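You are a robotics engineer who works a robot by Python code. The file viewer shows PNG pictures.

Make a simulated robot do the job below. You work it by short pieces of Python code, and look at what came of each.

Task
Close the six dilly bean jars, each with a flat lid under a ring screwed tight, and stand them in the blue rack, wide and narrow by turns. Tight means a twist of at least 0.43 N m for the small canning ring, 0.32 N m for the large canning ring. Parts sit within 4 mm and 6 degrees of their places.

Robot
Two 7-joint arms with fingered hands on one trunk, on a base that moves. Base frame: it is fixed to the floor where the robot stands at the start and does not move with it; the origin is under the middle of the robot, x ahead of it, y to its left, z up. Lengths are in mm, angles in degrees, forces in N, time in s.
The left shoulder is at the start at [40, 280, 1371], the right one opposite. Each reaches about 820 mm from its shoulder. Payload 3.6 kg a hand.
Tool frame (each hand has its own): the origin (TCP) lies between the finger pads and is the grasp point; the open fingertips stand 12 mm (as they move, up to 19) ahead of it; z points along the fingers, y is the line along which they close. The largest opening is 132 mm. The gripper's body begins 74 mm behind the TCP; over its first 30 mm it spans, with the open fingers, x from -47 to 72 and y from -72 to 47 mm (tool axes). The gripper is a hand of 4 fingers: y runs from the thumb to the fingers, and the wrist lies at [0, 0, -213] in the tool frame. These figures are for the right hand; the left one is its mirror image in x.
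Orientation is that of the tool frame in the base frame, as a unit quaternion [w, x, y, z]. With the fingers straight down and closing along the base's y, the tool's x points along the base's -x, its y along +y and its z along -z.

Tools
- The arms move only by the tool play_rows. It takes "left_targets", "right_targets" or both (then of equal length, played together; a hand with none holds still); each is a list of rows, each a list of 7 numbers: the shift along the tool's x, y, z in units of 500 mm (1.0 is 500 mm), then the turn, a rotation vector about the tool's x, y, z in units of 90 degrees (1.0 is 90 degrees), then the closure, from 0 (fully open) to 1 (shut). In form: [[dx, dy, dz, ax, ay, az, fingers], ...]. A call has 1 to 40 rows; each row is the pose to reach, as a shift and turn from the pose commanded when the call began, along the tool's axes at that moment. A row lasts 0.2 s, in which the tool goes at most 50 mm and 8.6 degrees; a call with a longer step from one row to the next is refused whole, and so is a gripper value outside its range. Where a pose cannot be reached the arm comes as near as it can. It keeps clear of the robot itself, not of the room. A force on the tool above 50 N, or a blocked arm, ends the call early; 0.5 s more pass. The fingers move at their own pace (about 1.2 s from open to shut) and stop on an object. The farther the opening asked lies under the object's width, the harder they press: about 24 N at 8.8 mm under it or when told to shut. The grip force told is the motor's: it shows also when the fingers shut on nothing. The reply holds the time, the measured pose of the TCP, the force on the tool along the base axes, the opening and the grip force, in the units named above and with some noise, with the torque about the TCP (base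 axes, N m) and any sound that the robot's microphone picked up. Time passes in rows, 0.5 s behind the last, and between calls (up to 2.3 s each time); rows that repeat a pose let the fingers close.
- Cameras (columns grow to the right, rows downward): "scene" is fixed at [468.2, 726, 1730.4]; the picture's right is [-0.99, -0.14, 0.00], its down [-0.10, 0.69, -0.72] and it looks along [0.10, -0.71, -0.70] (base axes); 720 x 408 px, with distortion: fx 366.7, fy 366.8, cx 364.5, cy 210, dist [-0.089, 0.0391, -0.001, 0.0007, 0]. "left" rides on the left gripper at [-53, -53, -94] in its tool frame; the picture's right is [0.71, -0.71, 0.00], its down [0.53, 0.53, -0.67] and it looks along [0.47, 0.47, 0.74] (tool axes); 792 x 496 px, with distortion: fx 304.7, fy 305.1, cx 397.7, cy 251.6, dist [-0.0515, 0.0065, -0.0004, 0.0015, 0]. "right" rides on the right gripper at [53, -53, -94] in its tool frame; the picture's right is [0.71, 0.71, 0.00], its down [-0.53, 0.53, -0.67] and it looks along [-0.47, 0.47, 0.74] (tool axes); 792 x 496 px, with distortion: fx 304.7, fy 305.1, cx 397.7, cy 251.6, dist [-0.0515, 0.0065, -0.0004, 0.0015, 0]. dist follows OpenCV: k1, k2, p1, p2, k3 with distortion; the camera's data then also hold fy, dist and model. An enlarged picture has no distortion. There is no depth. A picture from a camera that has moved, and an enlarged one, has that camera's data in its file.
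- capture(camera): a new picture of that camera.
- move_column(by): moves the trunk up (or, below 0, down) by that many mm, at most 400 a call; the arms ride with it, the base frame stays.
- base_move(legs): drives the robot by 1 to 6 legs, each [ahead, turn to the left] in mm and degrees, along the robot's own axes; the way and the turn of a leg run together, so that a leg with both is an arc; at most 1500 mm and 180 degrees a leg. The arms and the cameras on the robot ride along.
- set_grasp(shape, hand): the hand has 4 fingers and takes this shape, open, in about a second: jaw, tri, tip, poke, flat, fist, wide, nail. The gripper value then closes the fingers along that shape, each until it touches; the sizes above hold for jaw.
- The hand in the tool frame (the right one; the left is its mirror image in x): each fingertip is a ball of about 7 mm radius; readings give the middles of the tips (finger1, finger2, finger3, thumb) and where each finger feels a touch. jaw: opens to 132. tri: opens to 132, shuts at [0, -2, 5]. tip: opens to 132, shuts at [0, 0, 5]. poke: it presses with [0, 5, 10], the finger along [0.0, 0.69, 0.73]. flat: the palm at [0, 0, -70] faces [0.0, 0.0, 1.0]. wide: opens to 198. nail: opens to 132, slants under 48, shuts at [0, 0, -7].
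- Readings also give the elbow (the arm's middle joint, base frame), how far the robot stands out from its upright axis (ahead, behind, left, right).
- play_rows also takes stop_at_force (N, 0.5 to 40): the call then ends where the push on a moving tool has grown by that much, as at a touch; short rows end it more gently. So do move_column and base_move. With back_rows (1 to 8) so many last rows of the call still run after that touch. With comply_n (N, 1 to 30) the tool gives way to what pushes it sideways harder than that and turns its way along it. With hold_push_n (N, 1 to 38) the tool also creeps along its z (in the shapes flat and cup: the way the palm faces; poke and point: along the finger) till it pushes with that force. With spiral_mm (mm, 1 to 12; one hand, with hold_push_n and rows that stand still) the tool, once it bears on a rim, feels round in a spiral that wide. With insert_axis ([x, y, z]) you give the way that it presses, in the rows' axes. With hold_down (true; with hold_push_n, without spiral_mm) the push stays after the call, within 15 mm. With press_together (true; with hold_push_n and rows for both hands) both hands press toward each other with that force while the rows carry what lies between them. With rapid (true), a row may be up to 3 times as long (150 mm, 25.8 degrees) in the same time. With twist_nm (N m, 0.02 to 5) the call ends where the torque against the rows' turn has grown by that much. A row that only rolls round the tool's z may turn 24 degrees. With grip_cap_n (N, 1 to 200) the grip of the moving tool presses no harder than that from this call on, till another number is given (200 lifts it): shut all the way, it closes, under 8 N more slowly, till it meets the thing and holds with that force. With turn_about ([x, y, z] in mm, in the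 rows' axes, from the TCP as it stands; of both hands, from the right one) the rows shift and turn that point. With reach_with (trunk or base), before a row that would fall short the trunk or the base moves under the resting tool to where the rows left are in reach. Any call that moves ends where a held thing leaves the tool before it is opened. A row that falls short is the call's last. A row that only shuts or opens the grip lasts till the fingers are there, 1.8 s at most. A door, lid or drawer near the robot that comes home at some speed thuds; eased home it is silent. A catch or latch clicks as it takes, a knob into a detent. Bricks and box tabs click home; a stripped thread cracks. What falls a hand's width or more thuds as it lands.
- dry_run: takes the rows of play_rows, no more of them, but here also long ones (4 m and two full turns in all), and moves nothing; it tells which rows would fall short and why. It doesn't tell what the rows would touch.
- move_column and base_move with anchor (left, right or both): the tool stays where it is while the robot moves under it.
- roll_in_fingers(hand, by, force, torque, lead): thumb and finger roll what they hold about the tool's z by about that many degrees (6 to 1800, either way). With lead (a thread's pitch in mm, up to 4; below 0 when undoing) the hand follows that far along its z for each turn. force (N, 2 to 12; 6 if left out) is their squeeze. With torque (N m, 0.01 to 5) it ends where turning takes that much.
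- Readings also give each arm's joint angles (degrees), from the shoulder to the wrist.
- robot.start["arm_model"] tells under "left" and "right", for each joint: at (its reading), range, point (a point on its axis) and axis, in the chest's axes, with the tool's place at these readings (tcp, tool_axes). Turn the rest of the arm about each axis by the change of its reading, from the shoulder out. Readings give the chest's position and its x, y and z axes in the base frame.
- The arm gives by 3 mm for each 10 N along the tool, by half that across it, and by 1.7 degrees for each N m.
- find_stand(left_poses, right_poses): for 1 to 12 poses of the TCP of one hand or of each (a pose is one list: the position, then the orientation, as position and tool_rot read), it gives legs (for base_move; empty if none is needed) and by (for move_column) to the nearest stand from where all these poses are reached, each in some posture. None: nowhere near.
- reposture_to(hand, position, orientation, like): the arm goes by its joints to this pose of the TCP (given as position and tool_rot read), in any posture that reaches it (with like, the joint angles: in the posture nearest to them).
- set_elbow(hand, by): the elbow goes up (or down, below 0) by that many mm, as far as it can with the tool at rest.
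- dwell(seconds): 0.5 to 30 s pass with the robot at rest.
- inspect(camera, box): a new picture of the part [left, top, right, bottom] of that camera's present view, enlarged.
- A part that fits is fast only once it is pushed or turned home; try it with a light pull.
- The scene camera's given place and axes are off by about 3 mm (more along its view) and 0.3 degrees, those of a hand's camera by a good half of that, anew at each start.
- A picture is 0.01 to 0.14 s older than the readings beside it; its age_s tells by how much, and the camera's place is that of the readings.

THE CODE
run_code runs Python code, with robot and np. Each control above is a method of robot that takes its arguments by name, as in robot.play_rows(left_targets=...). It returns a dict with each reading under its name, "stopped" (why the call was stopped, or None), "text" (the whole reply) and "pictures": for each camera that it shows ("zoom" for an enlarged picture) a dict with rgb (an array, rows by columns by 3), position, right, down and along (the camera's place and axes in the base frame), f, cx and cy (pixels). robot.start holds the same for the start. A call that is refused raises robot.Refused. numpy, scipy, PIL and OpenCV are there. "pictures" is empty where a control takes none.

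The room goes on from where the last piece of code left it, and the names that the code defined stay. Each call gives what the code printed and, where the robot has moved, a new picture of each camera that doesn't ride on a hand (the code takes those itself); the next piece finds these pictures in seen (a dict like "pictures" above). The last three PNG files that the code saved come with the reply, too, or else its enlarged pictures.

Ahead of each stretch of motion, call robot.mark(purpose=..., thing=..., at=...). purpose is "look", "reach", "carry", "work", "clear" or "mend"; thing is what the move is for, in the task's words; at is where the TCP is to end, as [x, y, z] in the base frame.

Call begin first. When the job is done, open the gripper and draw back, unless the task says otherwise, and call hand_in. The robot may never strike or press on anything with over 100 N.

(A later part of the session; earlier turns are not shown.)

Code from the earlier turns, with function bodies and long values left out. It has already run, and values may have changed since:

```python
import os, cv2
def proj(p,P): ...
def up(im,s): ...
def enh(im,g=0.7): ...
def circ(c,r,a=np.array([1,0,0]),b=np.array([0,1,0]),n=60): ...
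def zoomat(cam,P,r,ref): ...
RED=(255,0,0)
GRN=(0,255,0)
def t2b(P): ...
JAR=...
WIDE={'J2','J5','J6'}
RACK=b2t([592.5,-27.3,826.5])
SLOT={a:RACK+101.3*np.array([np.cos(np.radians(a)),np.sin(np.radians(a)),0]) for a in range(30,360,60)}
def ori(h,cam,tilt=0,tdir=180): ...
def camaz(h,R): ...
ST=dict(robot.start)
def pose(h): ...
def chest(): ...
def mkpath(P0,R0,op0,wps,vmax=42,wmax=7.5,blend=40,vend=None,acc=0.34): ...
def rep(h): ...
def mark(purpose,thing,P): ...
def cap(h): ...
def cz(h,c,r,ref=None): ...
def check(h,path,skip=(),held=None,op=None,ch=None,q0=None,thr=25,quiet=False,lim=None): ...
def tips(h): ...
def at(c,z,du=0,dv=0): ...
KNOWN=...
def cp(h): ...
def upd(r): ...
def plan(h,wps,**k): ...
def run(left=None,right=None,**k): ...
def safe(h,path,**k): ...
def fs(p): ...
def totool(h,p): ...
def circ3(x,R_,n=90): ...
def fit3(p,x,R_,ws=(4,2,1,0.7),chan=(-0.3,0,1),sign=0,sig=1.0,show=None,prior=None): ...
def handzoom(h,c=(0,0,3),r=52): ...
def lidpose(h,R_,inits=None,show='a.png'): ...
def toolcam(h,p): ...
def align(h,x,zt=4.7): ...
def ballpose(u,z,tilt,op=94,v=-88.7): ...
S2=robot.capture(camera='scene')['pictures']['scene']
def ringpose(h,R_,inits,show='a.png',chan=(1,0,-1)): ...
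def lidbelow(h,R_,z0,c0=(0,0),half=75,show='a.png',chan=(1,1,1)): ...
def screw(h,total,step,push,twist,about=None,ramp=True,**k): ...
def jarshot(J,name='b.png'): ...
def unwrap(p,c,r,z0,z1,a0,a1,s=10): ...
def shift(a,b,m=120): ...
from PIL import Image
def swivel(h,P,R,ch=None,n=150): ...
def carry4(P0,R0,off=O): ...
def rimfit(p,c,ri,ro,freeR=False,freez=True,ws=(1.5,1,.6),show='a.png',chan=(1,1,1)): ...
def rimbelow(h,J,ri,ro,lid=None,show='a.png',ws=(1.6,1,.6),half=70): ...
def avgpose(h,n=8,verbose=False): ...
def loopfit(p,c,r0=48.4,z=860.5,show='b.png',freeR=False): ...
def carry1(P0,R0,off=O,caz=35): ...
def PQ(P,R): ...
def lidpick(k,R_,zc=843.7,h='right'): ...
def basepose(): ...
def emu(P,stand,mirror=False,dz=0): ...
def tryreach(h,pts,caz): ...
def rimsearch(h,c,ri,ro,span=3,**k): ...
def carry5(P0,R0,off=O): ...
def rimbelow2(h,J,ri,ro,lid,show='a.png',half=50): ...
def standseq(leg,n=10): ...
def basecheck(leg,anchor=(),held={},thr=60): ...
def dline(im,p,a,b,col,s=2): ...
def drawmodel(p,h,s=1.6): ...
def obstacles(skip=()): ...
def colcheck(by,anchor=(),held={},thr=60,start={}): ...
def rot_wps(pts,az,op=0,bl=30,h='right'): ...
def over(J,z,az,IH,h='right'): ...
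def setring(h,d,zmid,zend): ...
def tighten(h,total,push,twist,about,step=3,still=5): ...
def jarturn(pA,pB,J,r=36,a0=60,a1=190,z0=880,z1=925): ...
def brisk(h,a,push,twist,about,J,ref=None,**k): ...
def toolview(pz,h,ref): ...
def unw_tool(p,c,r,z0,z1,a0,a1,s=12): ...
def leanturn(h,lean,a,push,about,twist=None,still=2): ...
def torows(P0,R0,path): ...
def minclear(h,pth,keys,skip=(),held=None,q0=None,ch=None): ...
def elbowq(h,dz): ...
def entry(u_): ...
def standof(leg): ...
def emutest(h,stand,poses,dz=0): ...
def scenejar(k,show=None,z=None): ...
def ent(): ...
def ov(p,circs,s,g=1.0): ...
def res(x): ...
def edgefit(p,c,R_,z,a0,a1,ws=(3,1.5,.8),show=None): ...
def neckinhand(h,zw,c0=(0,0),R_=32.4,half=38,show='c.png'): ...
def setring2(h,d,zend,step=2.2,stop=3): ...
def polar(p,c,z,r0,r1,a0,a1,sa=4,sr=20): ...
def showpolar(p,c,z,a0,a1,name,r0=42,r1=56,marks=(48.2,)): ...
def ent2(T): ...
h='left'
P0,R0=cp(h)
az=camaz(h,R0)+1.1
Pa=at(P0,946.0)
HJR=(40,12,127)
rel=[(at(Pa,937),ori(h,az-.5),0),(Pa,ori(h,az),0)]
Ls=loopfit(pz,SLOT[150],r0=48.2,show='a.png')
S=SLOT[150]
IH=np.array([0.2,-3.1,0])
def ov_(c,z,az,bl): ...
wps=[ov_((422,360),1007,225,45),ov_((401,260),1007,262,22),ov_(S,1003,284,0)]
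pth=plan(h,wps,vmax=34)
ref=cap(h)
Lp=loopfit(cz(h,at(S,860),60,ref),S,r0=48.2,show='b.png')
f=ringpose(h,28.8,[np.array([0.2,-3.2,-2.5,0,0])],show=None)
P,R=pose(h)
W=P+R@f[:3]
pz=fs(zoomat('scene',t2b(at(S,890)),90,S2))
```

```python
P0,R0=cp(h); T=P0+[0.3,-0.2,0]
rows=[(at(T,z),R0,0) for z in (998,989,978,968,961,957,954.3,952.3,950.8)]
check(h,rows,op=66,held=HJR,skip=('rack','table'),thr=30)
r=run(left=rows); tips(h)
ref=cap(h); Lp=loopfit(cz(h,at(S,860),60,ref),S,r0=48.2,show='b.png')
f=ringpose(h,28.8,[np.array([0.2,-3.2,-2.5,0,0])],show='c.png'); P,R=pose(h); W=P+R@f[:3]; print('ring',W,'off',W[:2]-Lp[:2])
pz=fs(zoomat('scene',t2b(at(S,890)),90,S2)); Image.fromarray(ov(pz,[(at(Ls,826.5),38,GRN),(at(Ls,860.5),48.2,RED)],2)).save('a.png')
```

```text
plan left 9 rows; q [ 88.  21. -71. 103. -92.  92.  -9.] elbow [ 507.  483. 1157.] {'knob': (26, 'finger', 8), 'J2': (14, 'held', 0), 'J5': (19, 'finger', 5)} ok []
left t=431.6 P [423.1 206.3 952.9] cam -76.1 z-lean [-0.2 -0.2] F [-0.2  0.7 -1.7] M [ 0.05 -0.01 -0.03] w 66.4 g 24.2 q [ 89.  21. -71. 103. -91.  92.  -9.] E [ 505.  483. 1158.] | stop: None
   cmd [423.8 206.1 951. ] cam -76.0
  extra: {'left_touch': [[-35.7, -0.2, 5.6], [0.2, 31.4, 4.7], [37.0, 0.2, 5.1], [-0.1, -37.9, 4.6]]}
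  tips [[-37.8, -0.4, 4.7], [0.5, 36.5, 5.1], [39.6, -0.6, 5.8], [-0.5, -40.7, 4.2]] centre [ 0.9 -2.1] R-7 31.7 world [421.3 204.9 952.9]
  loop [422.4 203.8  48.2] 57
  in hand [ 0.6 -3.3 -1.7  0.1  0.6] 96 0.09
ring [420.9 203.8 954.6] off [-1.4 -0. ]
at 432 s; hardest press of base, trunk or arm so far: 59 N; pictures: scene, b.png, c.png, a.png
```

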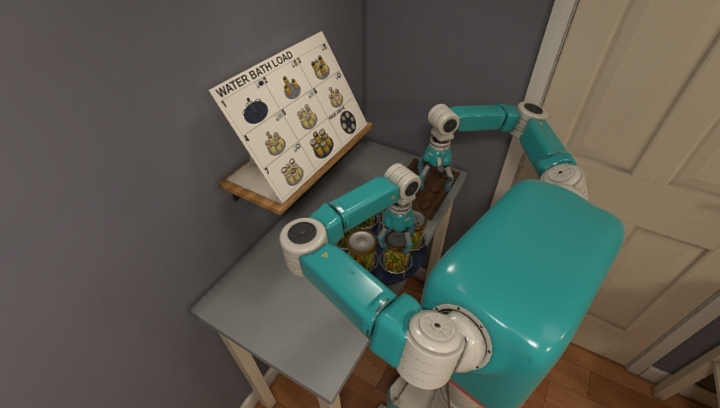

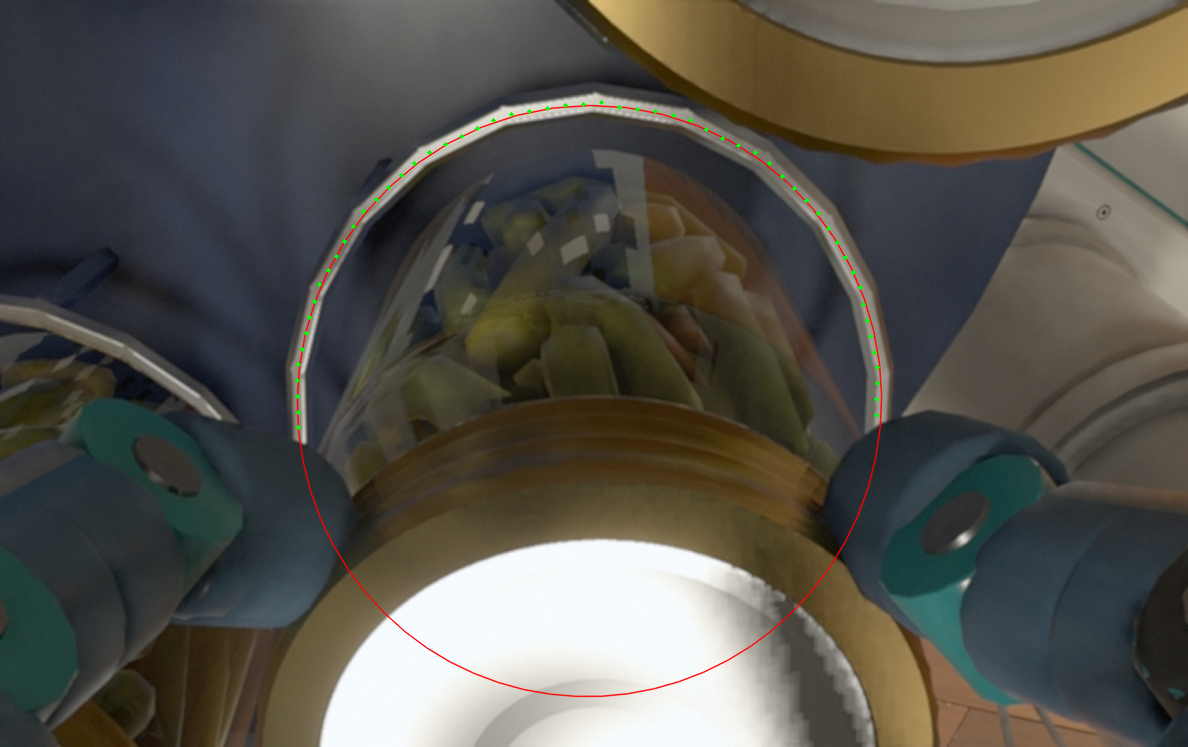

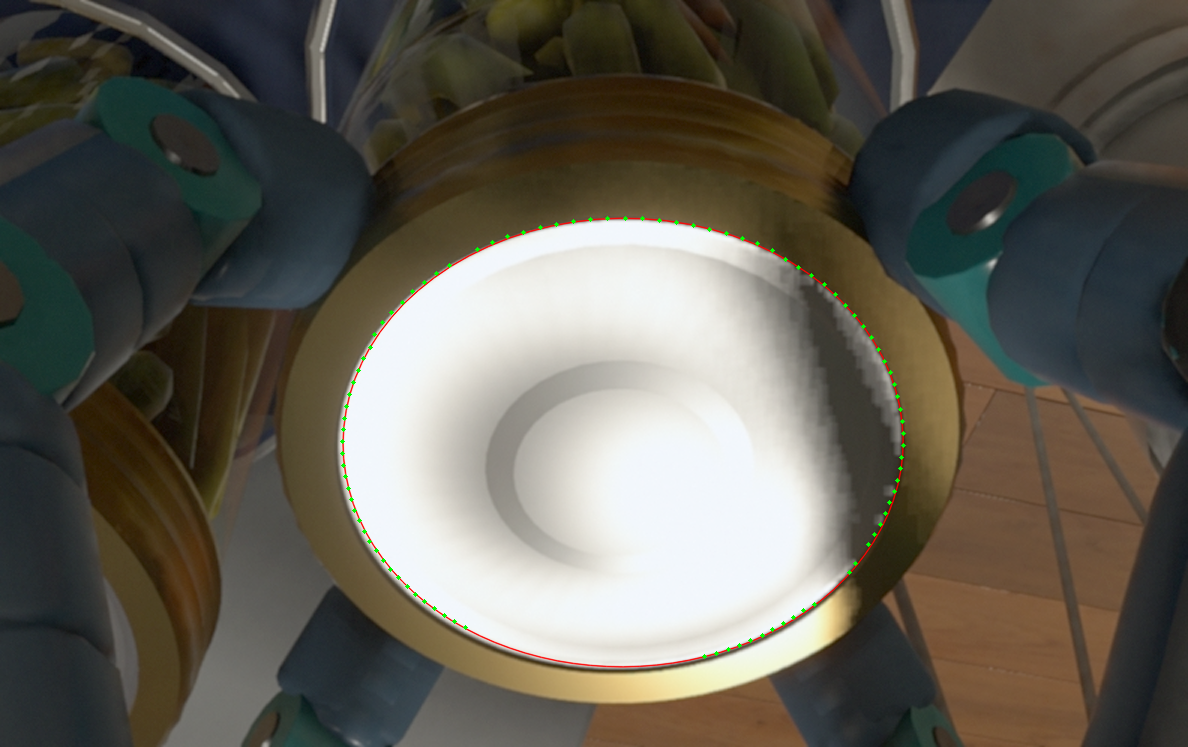

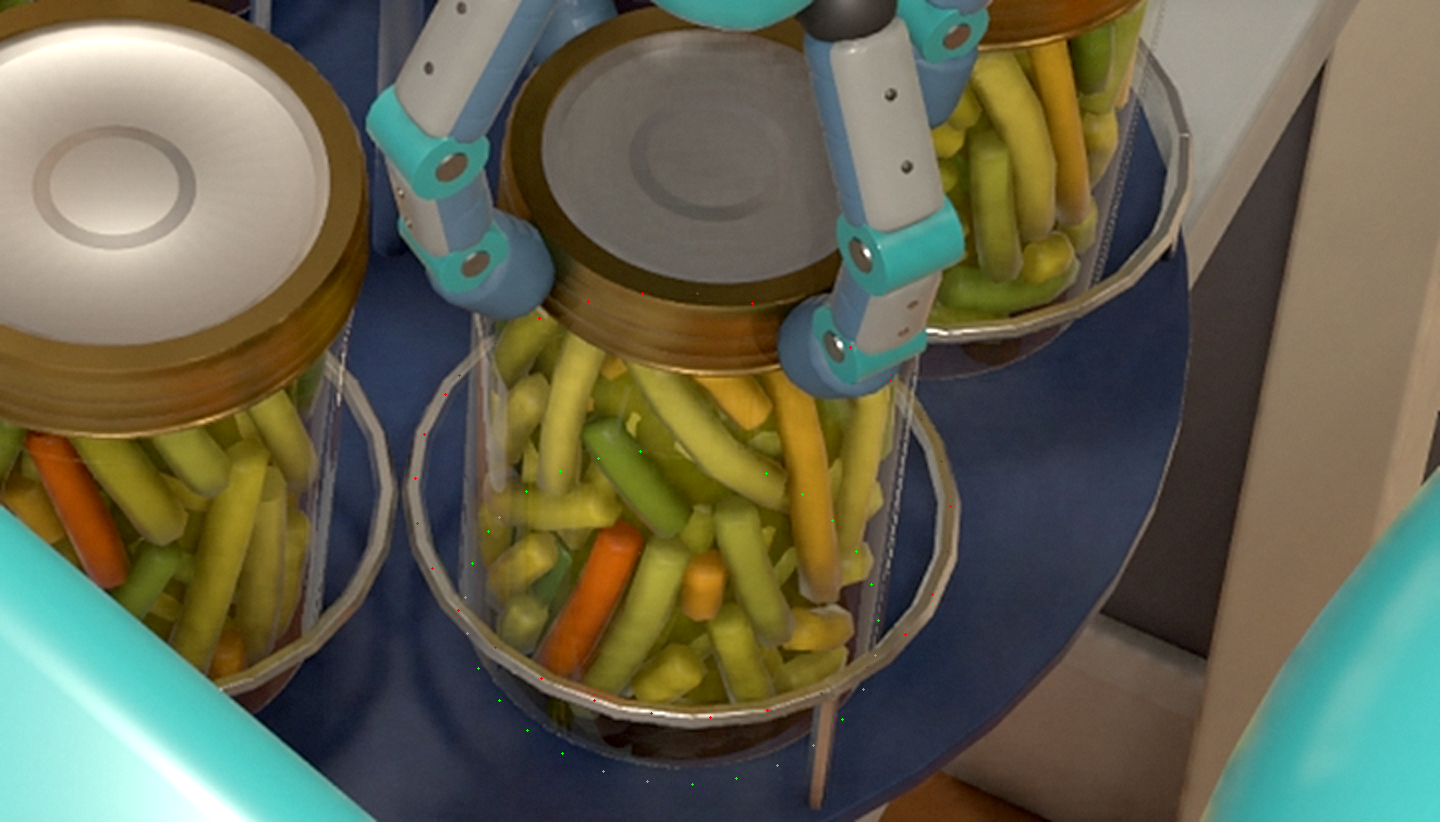

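```python
JAR['J3']=np.array([421.0,203.9,955.]); P0,R0=cp(h)
pth=[(P0+[0,0,-0.3],R0,82),(P0,R0,82)]+mkpath(P0,R0,82,[(at(P0,992),R0,86,12),(np.array([425,330,1010.]),ori(h,288),100,50),(np.array([440,560,1010.]),ori(h,300),110,0)])
safe(h,pth,skip=('J3',),thr=30); print(minclear(h,pth[6:],['J3']))
mark('clear','dilly bean jar',pth[-1][0]); r=run(left=pth)
pz=fs(zoomat('scene',t2b(np.array([510,150,895.])),190,S2)); Image.fromarray(enh(up(pz['rgb'],2))).save('c.png')
RG={}
for k in ('J1','J2','J3','J4','J5','J6'): RG[k]=scenejar(k,z=947.7 if k in WIDE else 955.3)
LS={}
for a in (90,150,210,270,330,30):
    print(a,end=''); LS[a]=loopfit(fs(zoomat('scene',t2b(at(SLOT[a],860)),66,S2)),SLOT[a]+[0.4,1.2,0],r0=48.2,show='a.png' if a==210 else 'b.png')
```

```text
plan left 14 rows; q [ 53.  93. -35. 143. -74.  91. -26.] elbow [ 357.  837. 1207.] {'knob': (20, 'finger', 2), 'J2': (9, 'finger', 0), 'J5': (14, 'finger', 1)} ok []
{'J3': 49}
left t=437.1 P [ 439.8  559.  1008.7] cam -59.8 z-lean [-0.2 -0.1] F [-0.5  0.4 -0.1] M [0.02 0.03 0.03] w 108.0 g 0.0 q [ 64.  97. -48. 143. -74.  87. -27.] E [ 352.  836. 1229.] | stop: None
   cmd [ 439.9  560.1 1010. ] cam -60.0
J1  rim [506.9  50.5 955.3  28.8  34.5] 102
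J2  rim [510.7 255.5 947.7  37.3  43. ] 108
J3  rim [421.8 206.1 955.3  28.8  34.5] 124
J4  rim [596.2 200.8 955.3  28.8  34.5] 134
J5  rim [421.  103.7 947.7  37.3  43. ] 95
J6  rim [594.6 102.2 947.7  37.3  43. ] 80
90  loop [510.9 253.9  48.2] 82
150  loop [422.  205.2  48.2] 81
210  loop [420.8 106.   48.2] 41
270  loop [505.3  51.1  48.2] 34
330  loop [595.   99.5  48.2] 50
30  loop [595.6 200.5  48.2] 31
at 437 s; hardest press of base, trunk or arm so far: 59 N; pictures: scene, c.png, a.png, b.png
```

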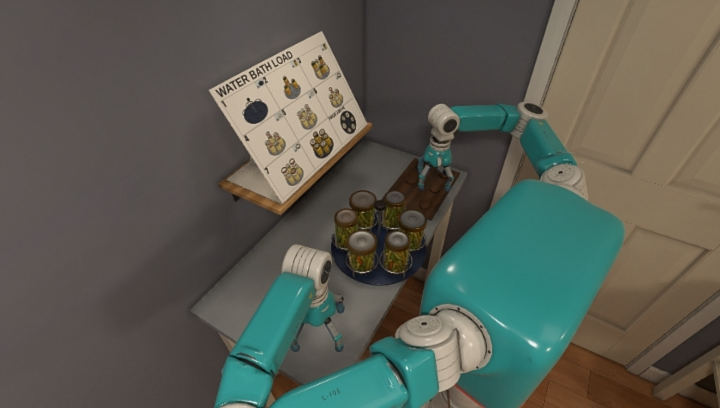

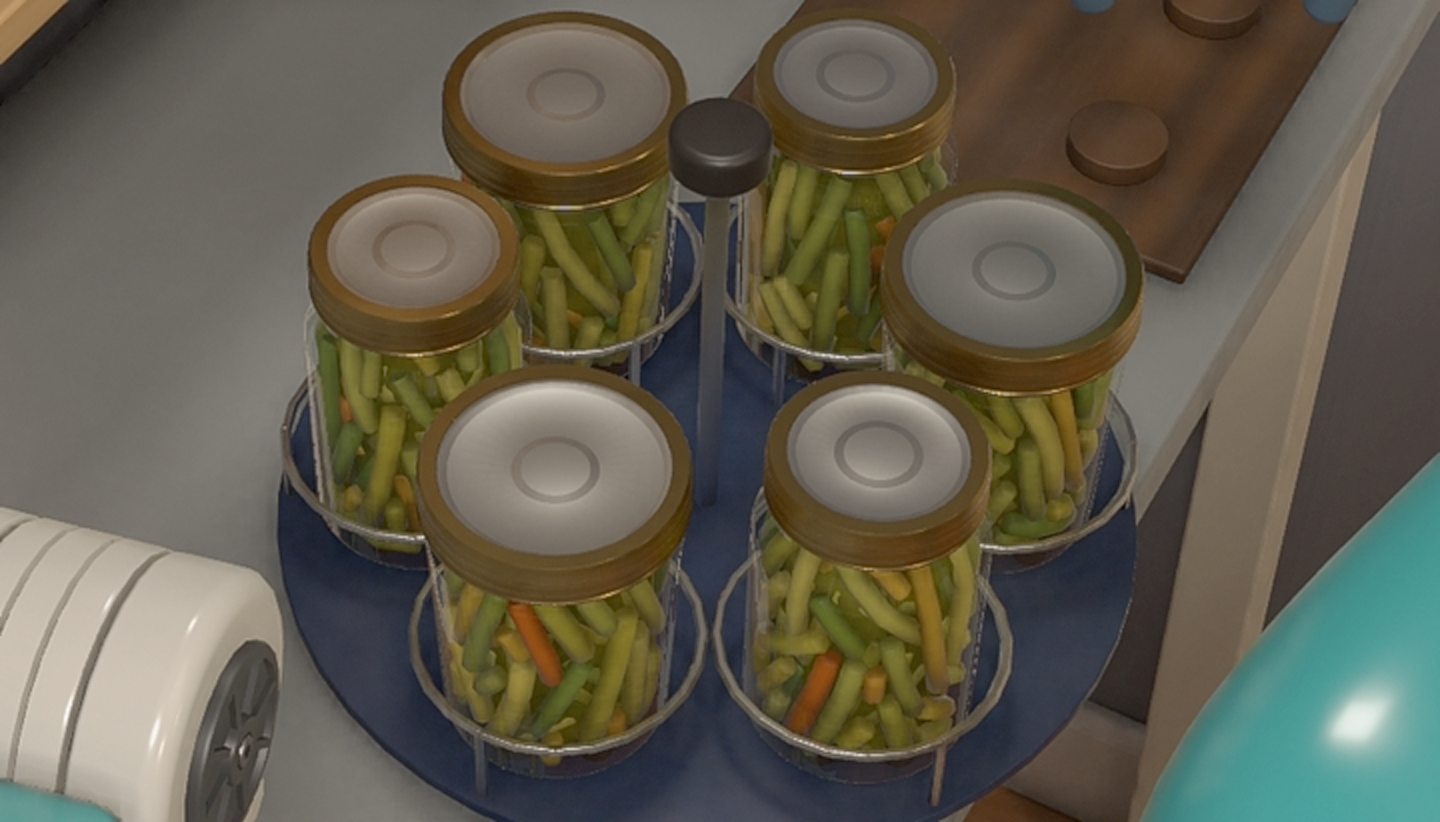

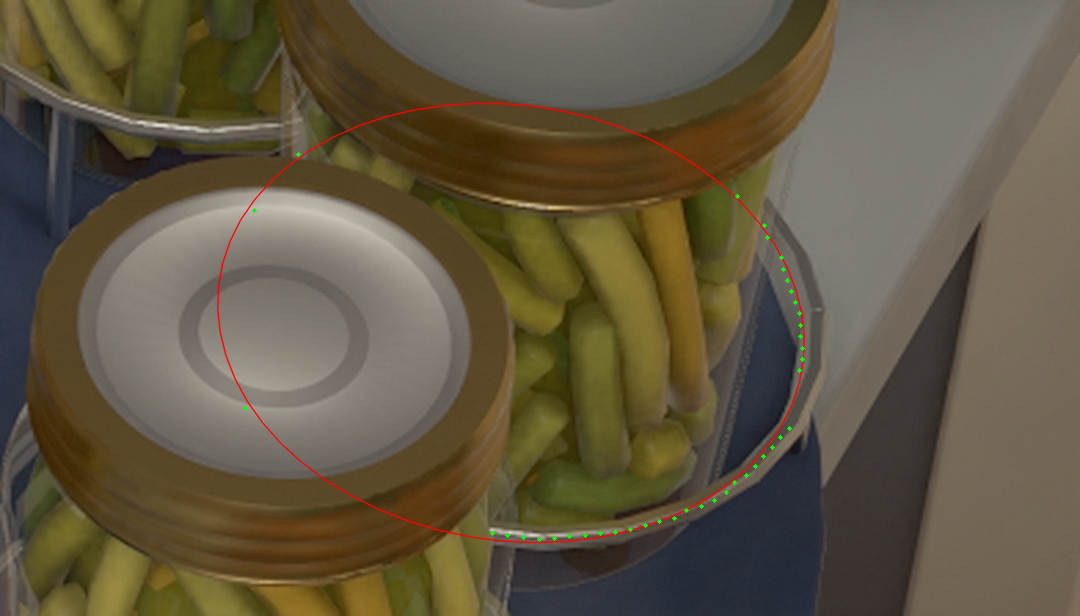

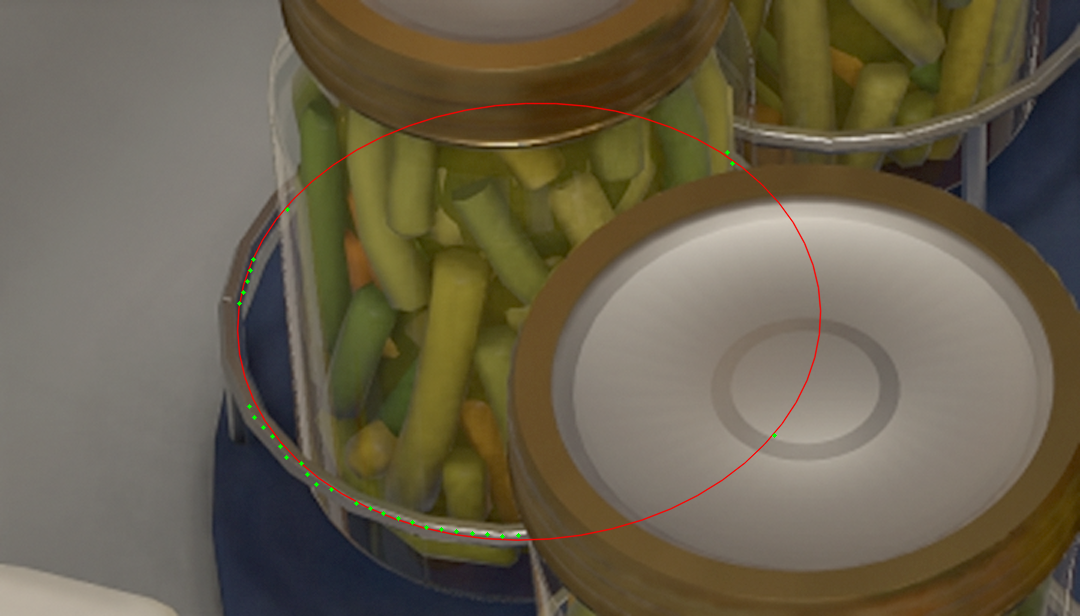

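```python
p0=robot.start['pictures']['scene']; p1=robot.capture(camera='scene')['pictures']['scene']
box=(slice(40,400),slice(170,500))
Image.fromarray(np.hstack([enh(up(p0['rgb'][box],2.2)),enh(up(p1['rgb'][box],2.2))])).save('a.png')
for k,a in (('J4',30),('J2',90),('J3',150),('J5',210),('J1',270),('J6',330)):
    d=RG[k][:2]-(SLOT[a][:2]+[0.4,1.2]); print(k,'wide' if k in WIDE else 'narrow',a,d,'%.1f mm'%np.linalg.norm(d))
im=enh(up(p0['rgb'],2)); pf=fs(p0)
for e in proj(pf,t2b(circ(np.array([RACK[0],RACK[1],826.]),153)))*2: cv2.circle(im,(int(e[0]),int(e[1])),2,RED,-1)
Image.fromarray(im).save('b.png'); print(RACK, robot.start.get('clock'))
```

```text
J4 narrow 30 [-1.  -0.5] 1.1 mm
J2 wide 90 [-0.1  1.7] 1.7 mm
J3 narrow 150 [-0.3  0.9] 1.0 mm
J5 wide 210 [ 1.1 -0.5] 1.2 mm
J1 narrow 270 [ 0.6 -1.1] 1.3 mm
J6 wide 330 [-0.3  2. ] 2.1 mm
[508.1 151.5 826.5] 0.0
at 437 s; hardest press of base, trunk or arm so far: 59 N; pictures: a.png, b.png
```

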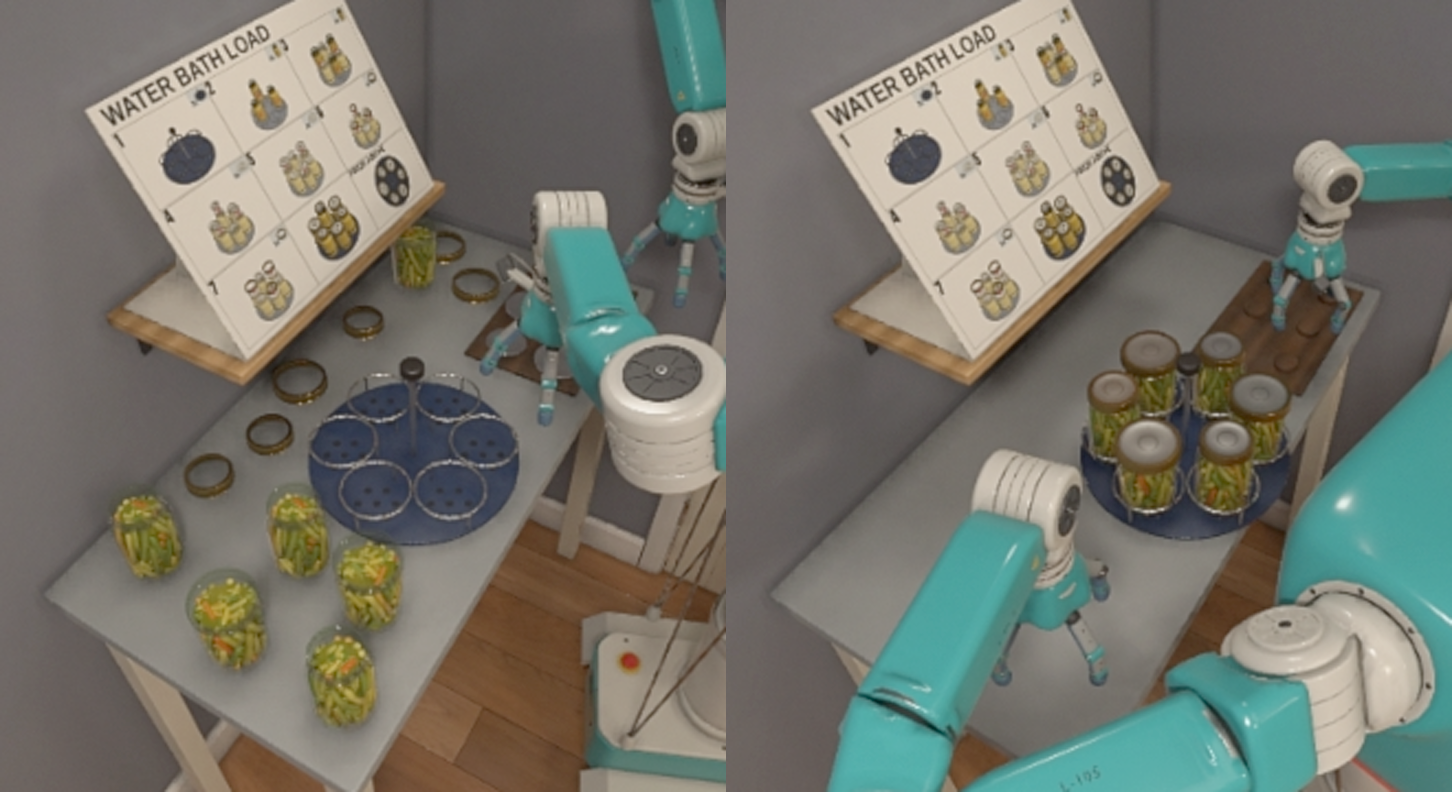

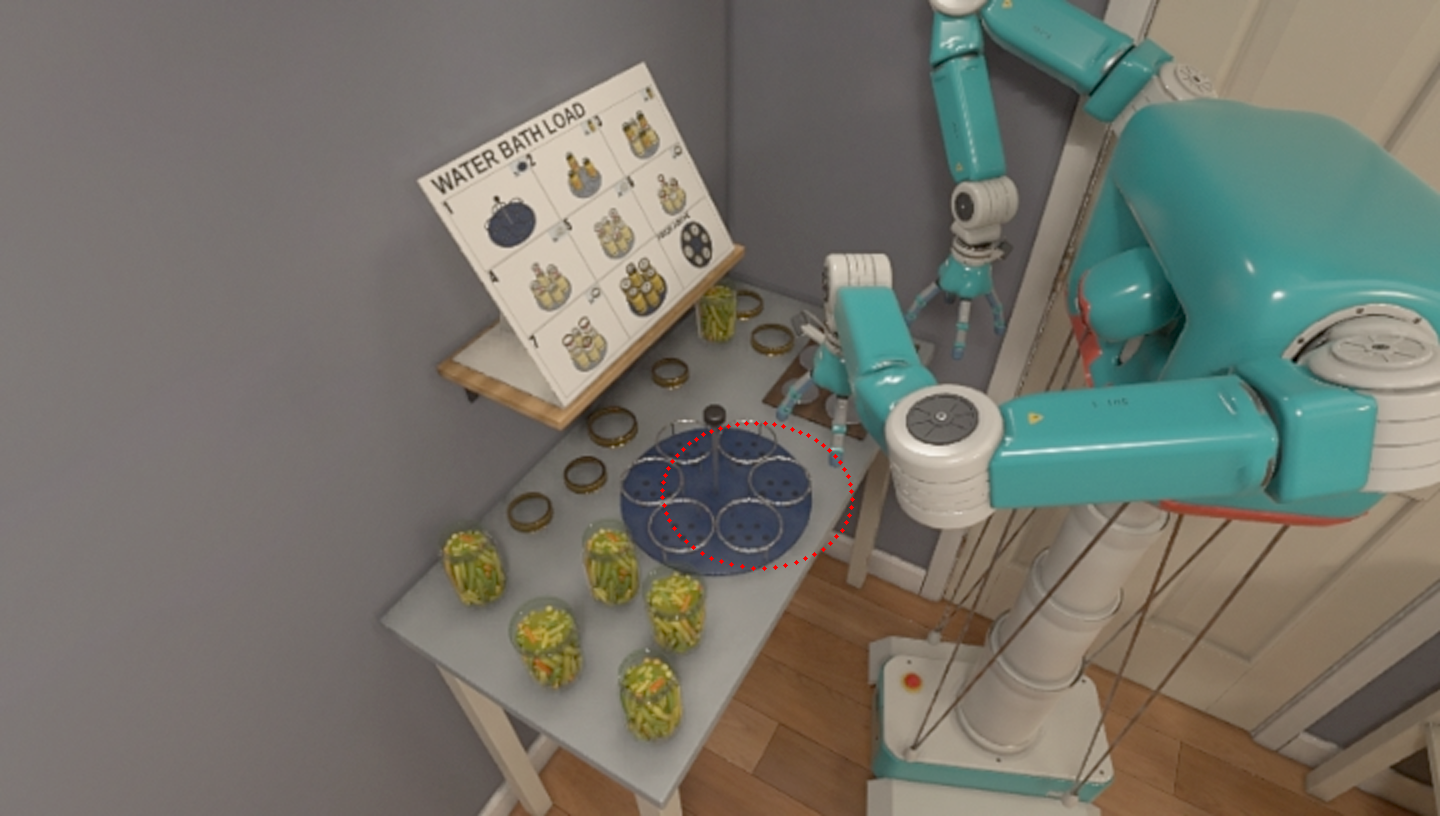

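```python
print(sorted(KNOWN)); print({k:v for k,v in ST.items() if any(s in k.lower() for s in ('sound','hear','micro','crack','thud','hardest'))})
rep('left'); rep('right')
tiles=[]
for k in ('J4','J2','J3','J5','J1','J6'):
    pz=fs(zoomat('scene',t2b(at(RG[k],RG[k][2]-10)),62,S2)); im=enh(pz['rgb']); w=im.shape[1]; tiles.append(cv2.resize(np.ascontiguousarray(im[:,w//2-240:w//2+240]),(480,410)))
Image.fromarray(np.vstack([np.hstack(tiles[:3]),np.hstack(tiles[3:])])).save('a.png')
```

```text
['arm_model', 'chest axes', 'chest position', 'clock', 'hardest press of base, trunk or arm so far', "left joints allow a turn about the tool's z of", 'left_elbow', 'left_fingertips', 'left_ft_force', 'left_grasp_force', 'left_gripper_width', 'left_joint angles', 'left_moment', 'left_position', 'left_shape', 'left_tool_rot', 'pictures', "right joints allow a turn about the tool's z of", 'right_elbow', 'right_fingertips', 'right_ft_force', 'right_grasp_force', 'right_gripper_width', 'right_joint angles', 'right_moment', 'right_position', 'right_shape', 'right_tool_rot', 'robot x, y, heading', 'stands out', 'stopped', 'stops so far', 'text', 'trunk travel left (down, up)']
{'hardest press of base, trunk or arm so far': '59 N'}
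left t=437.1 P [ 439.8  559.  1008.7] cam -59.8 z-lean [-0.2 -0.1] F [-0.5  0.4 -0.1] M [0.02 0.03 0.03] w 108.0 g 0.0 q [ 64.  97. -48. 143. -74.  87. -27.] E [ 352.  836. 1229.] | stop: None
right t=437.1 P [420.5 -49.7 993.9] cam 115.0 z-lean [-0.1  0.1] F [-0.5  0.5 -0.5] M [-0.    0.01 -0.01] w 94.4 g 0.0 q [ 69.  67. -52. 118.  94. -99.  71.] E [ 221. -250. 1161.] | stop: None
at 437 s; hardest press of base, trunk or arm so far: 59 N; pictures: a.png
```

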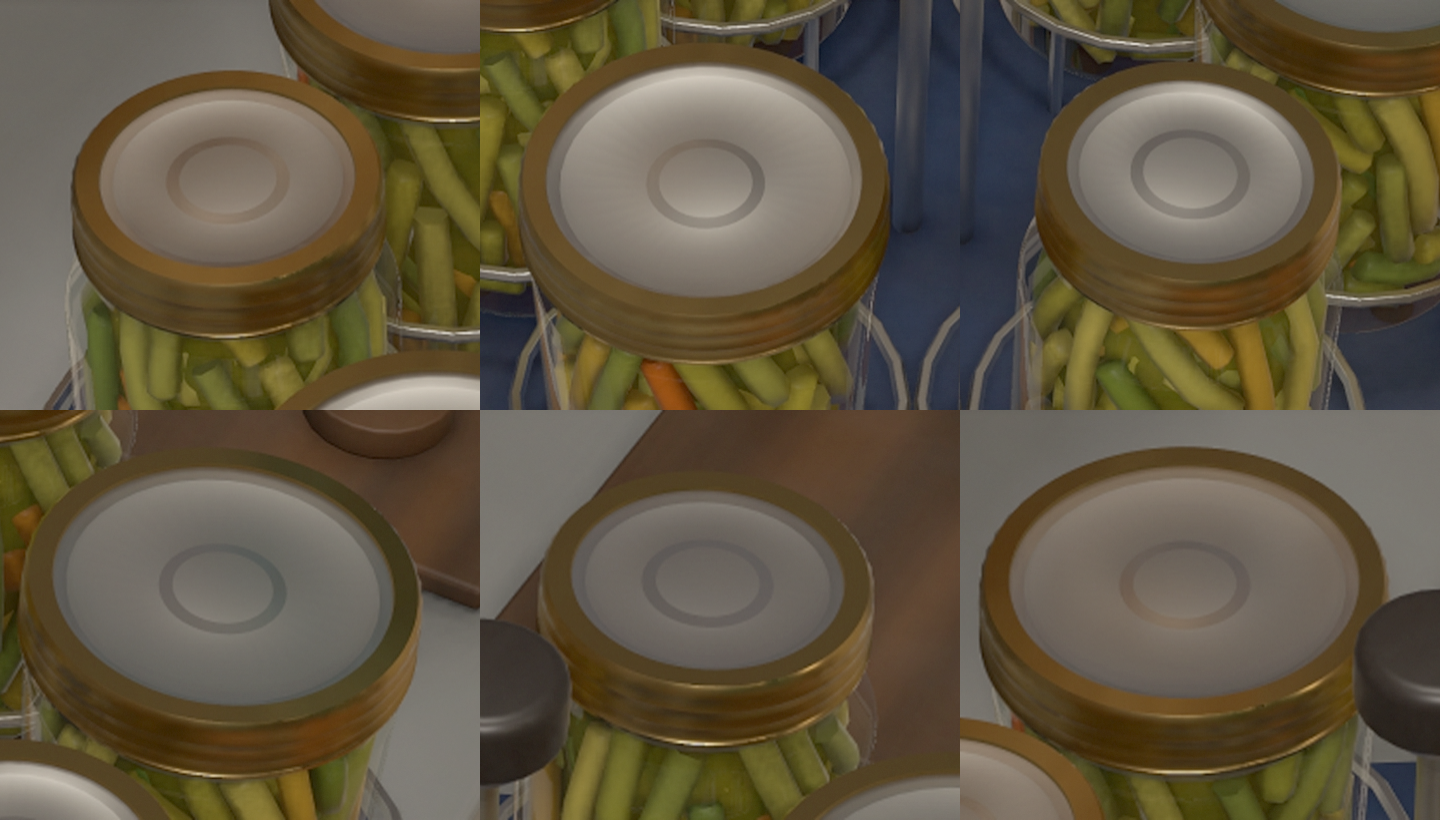

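Request:
hand_in()

```text
Handed in.
```

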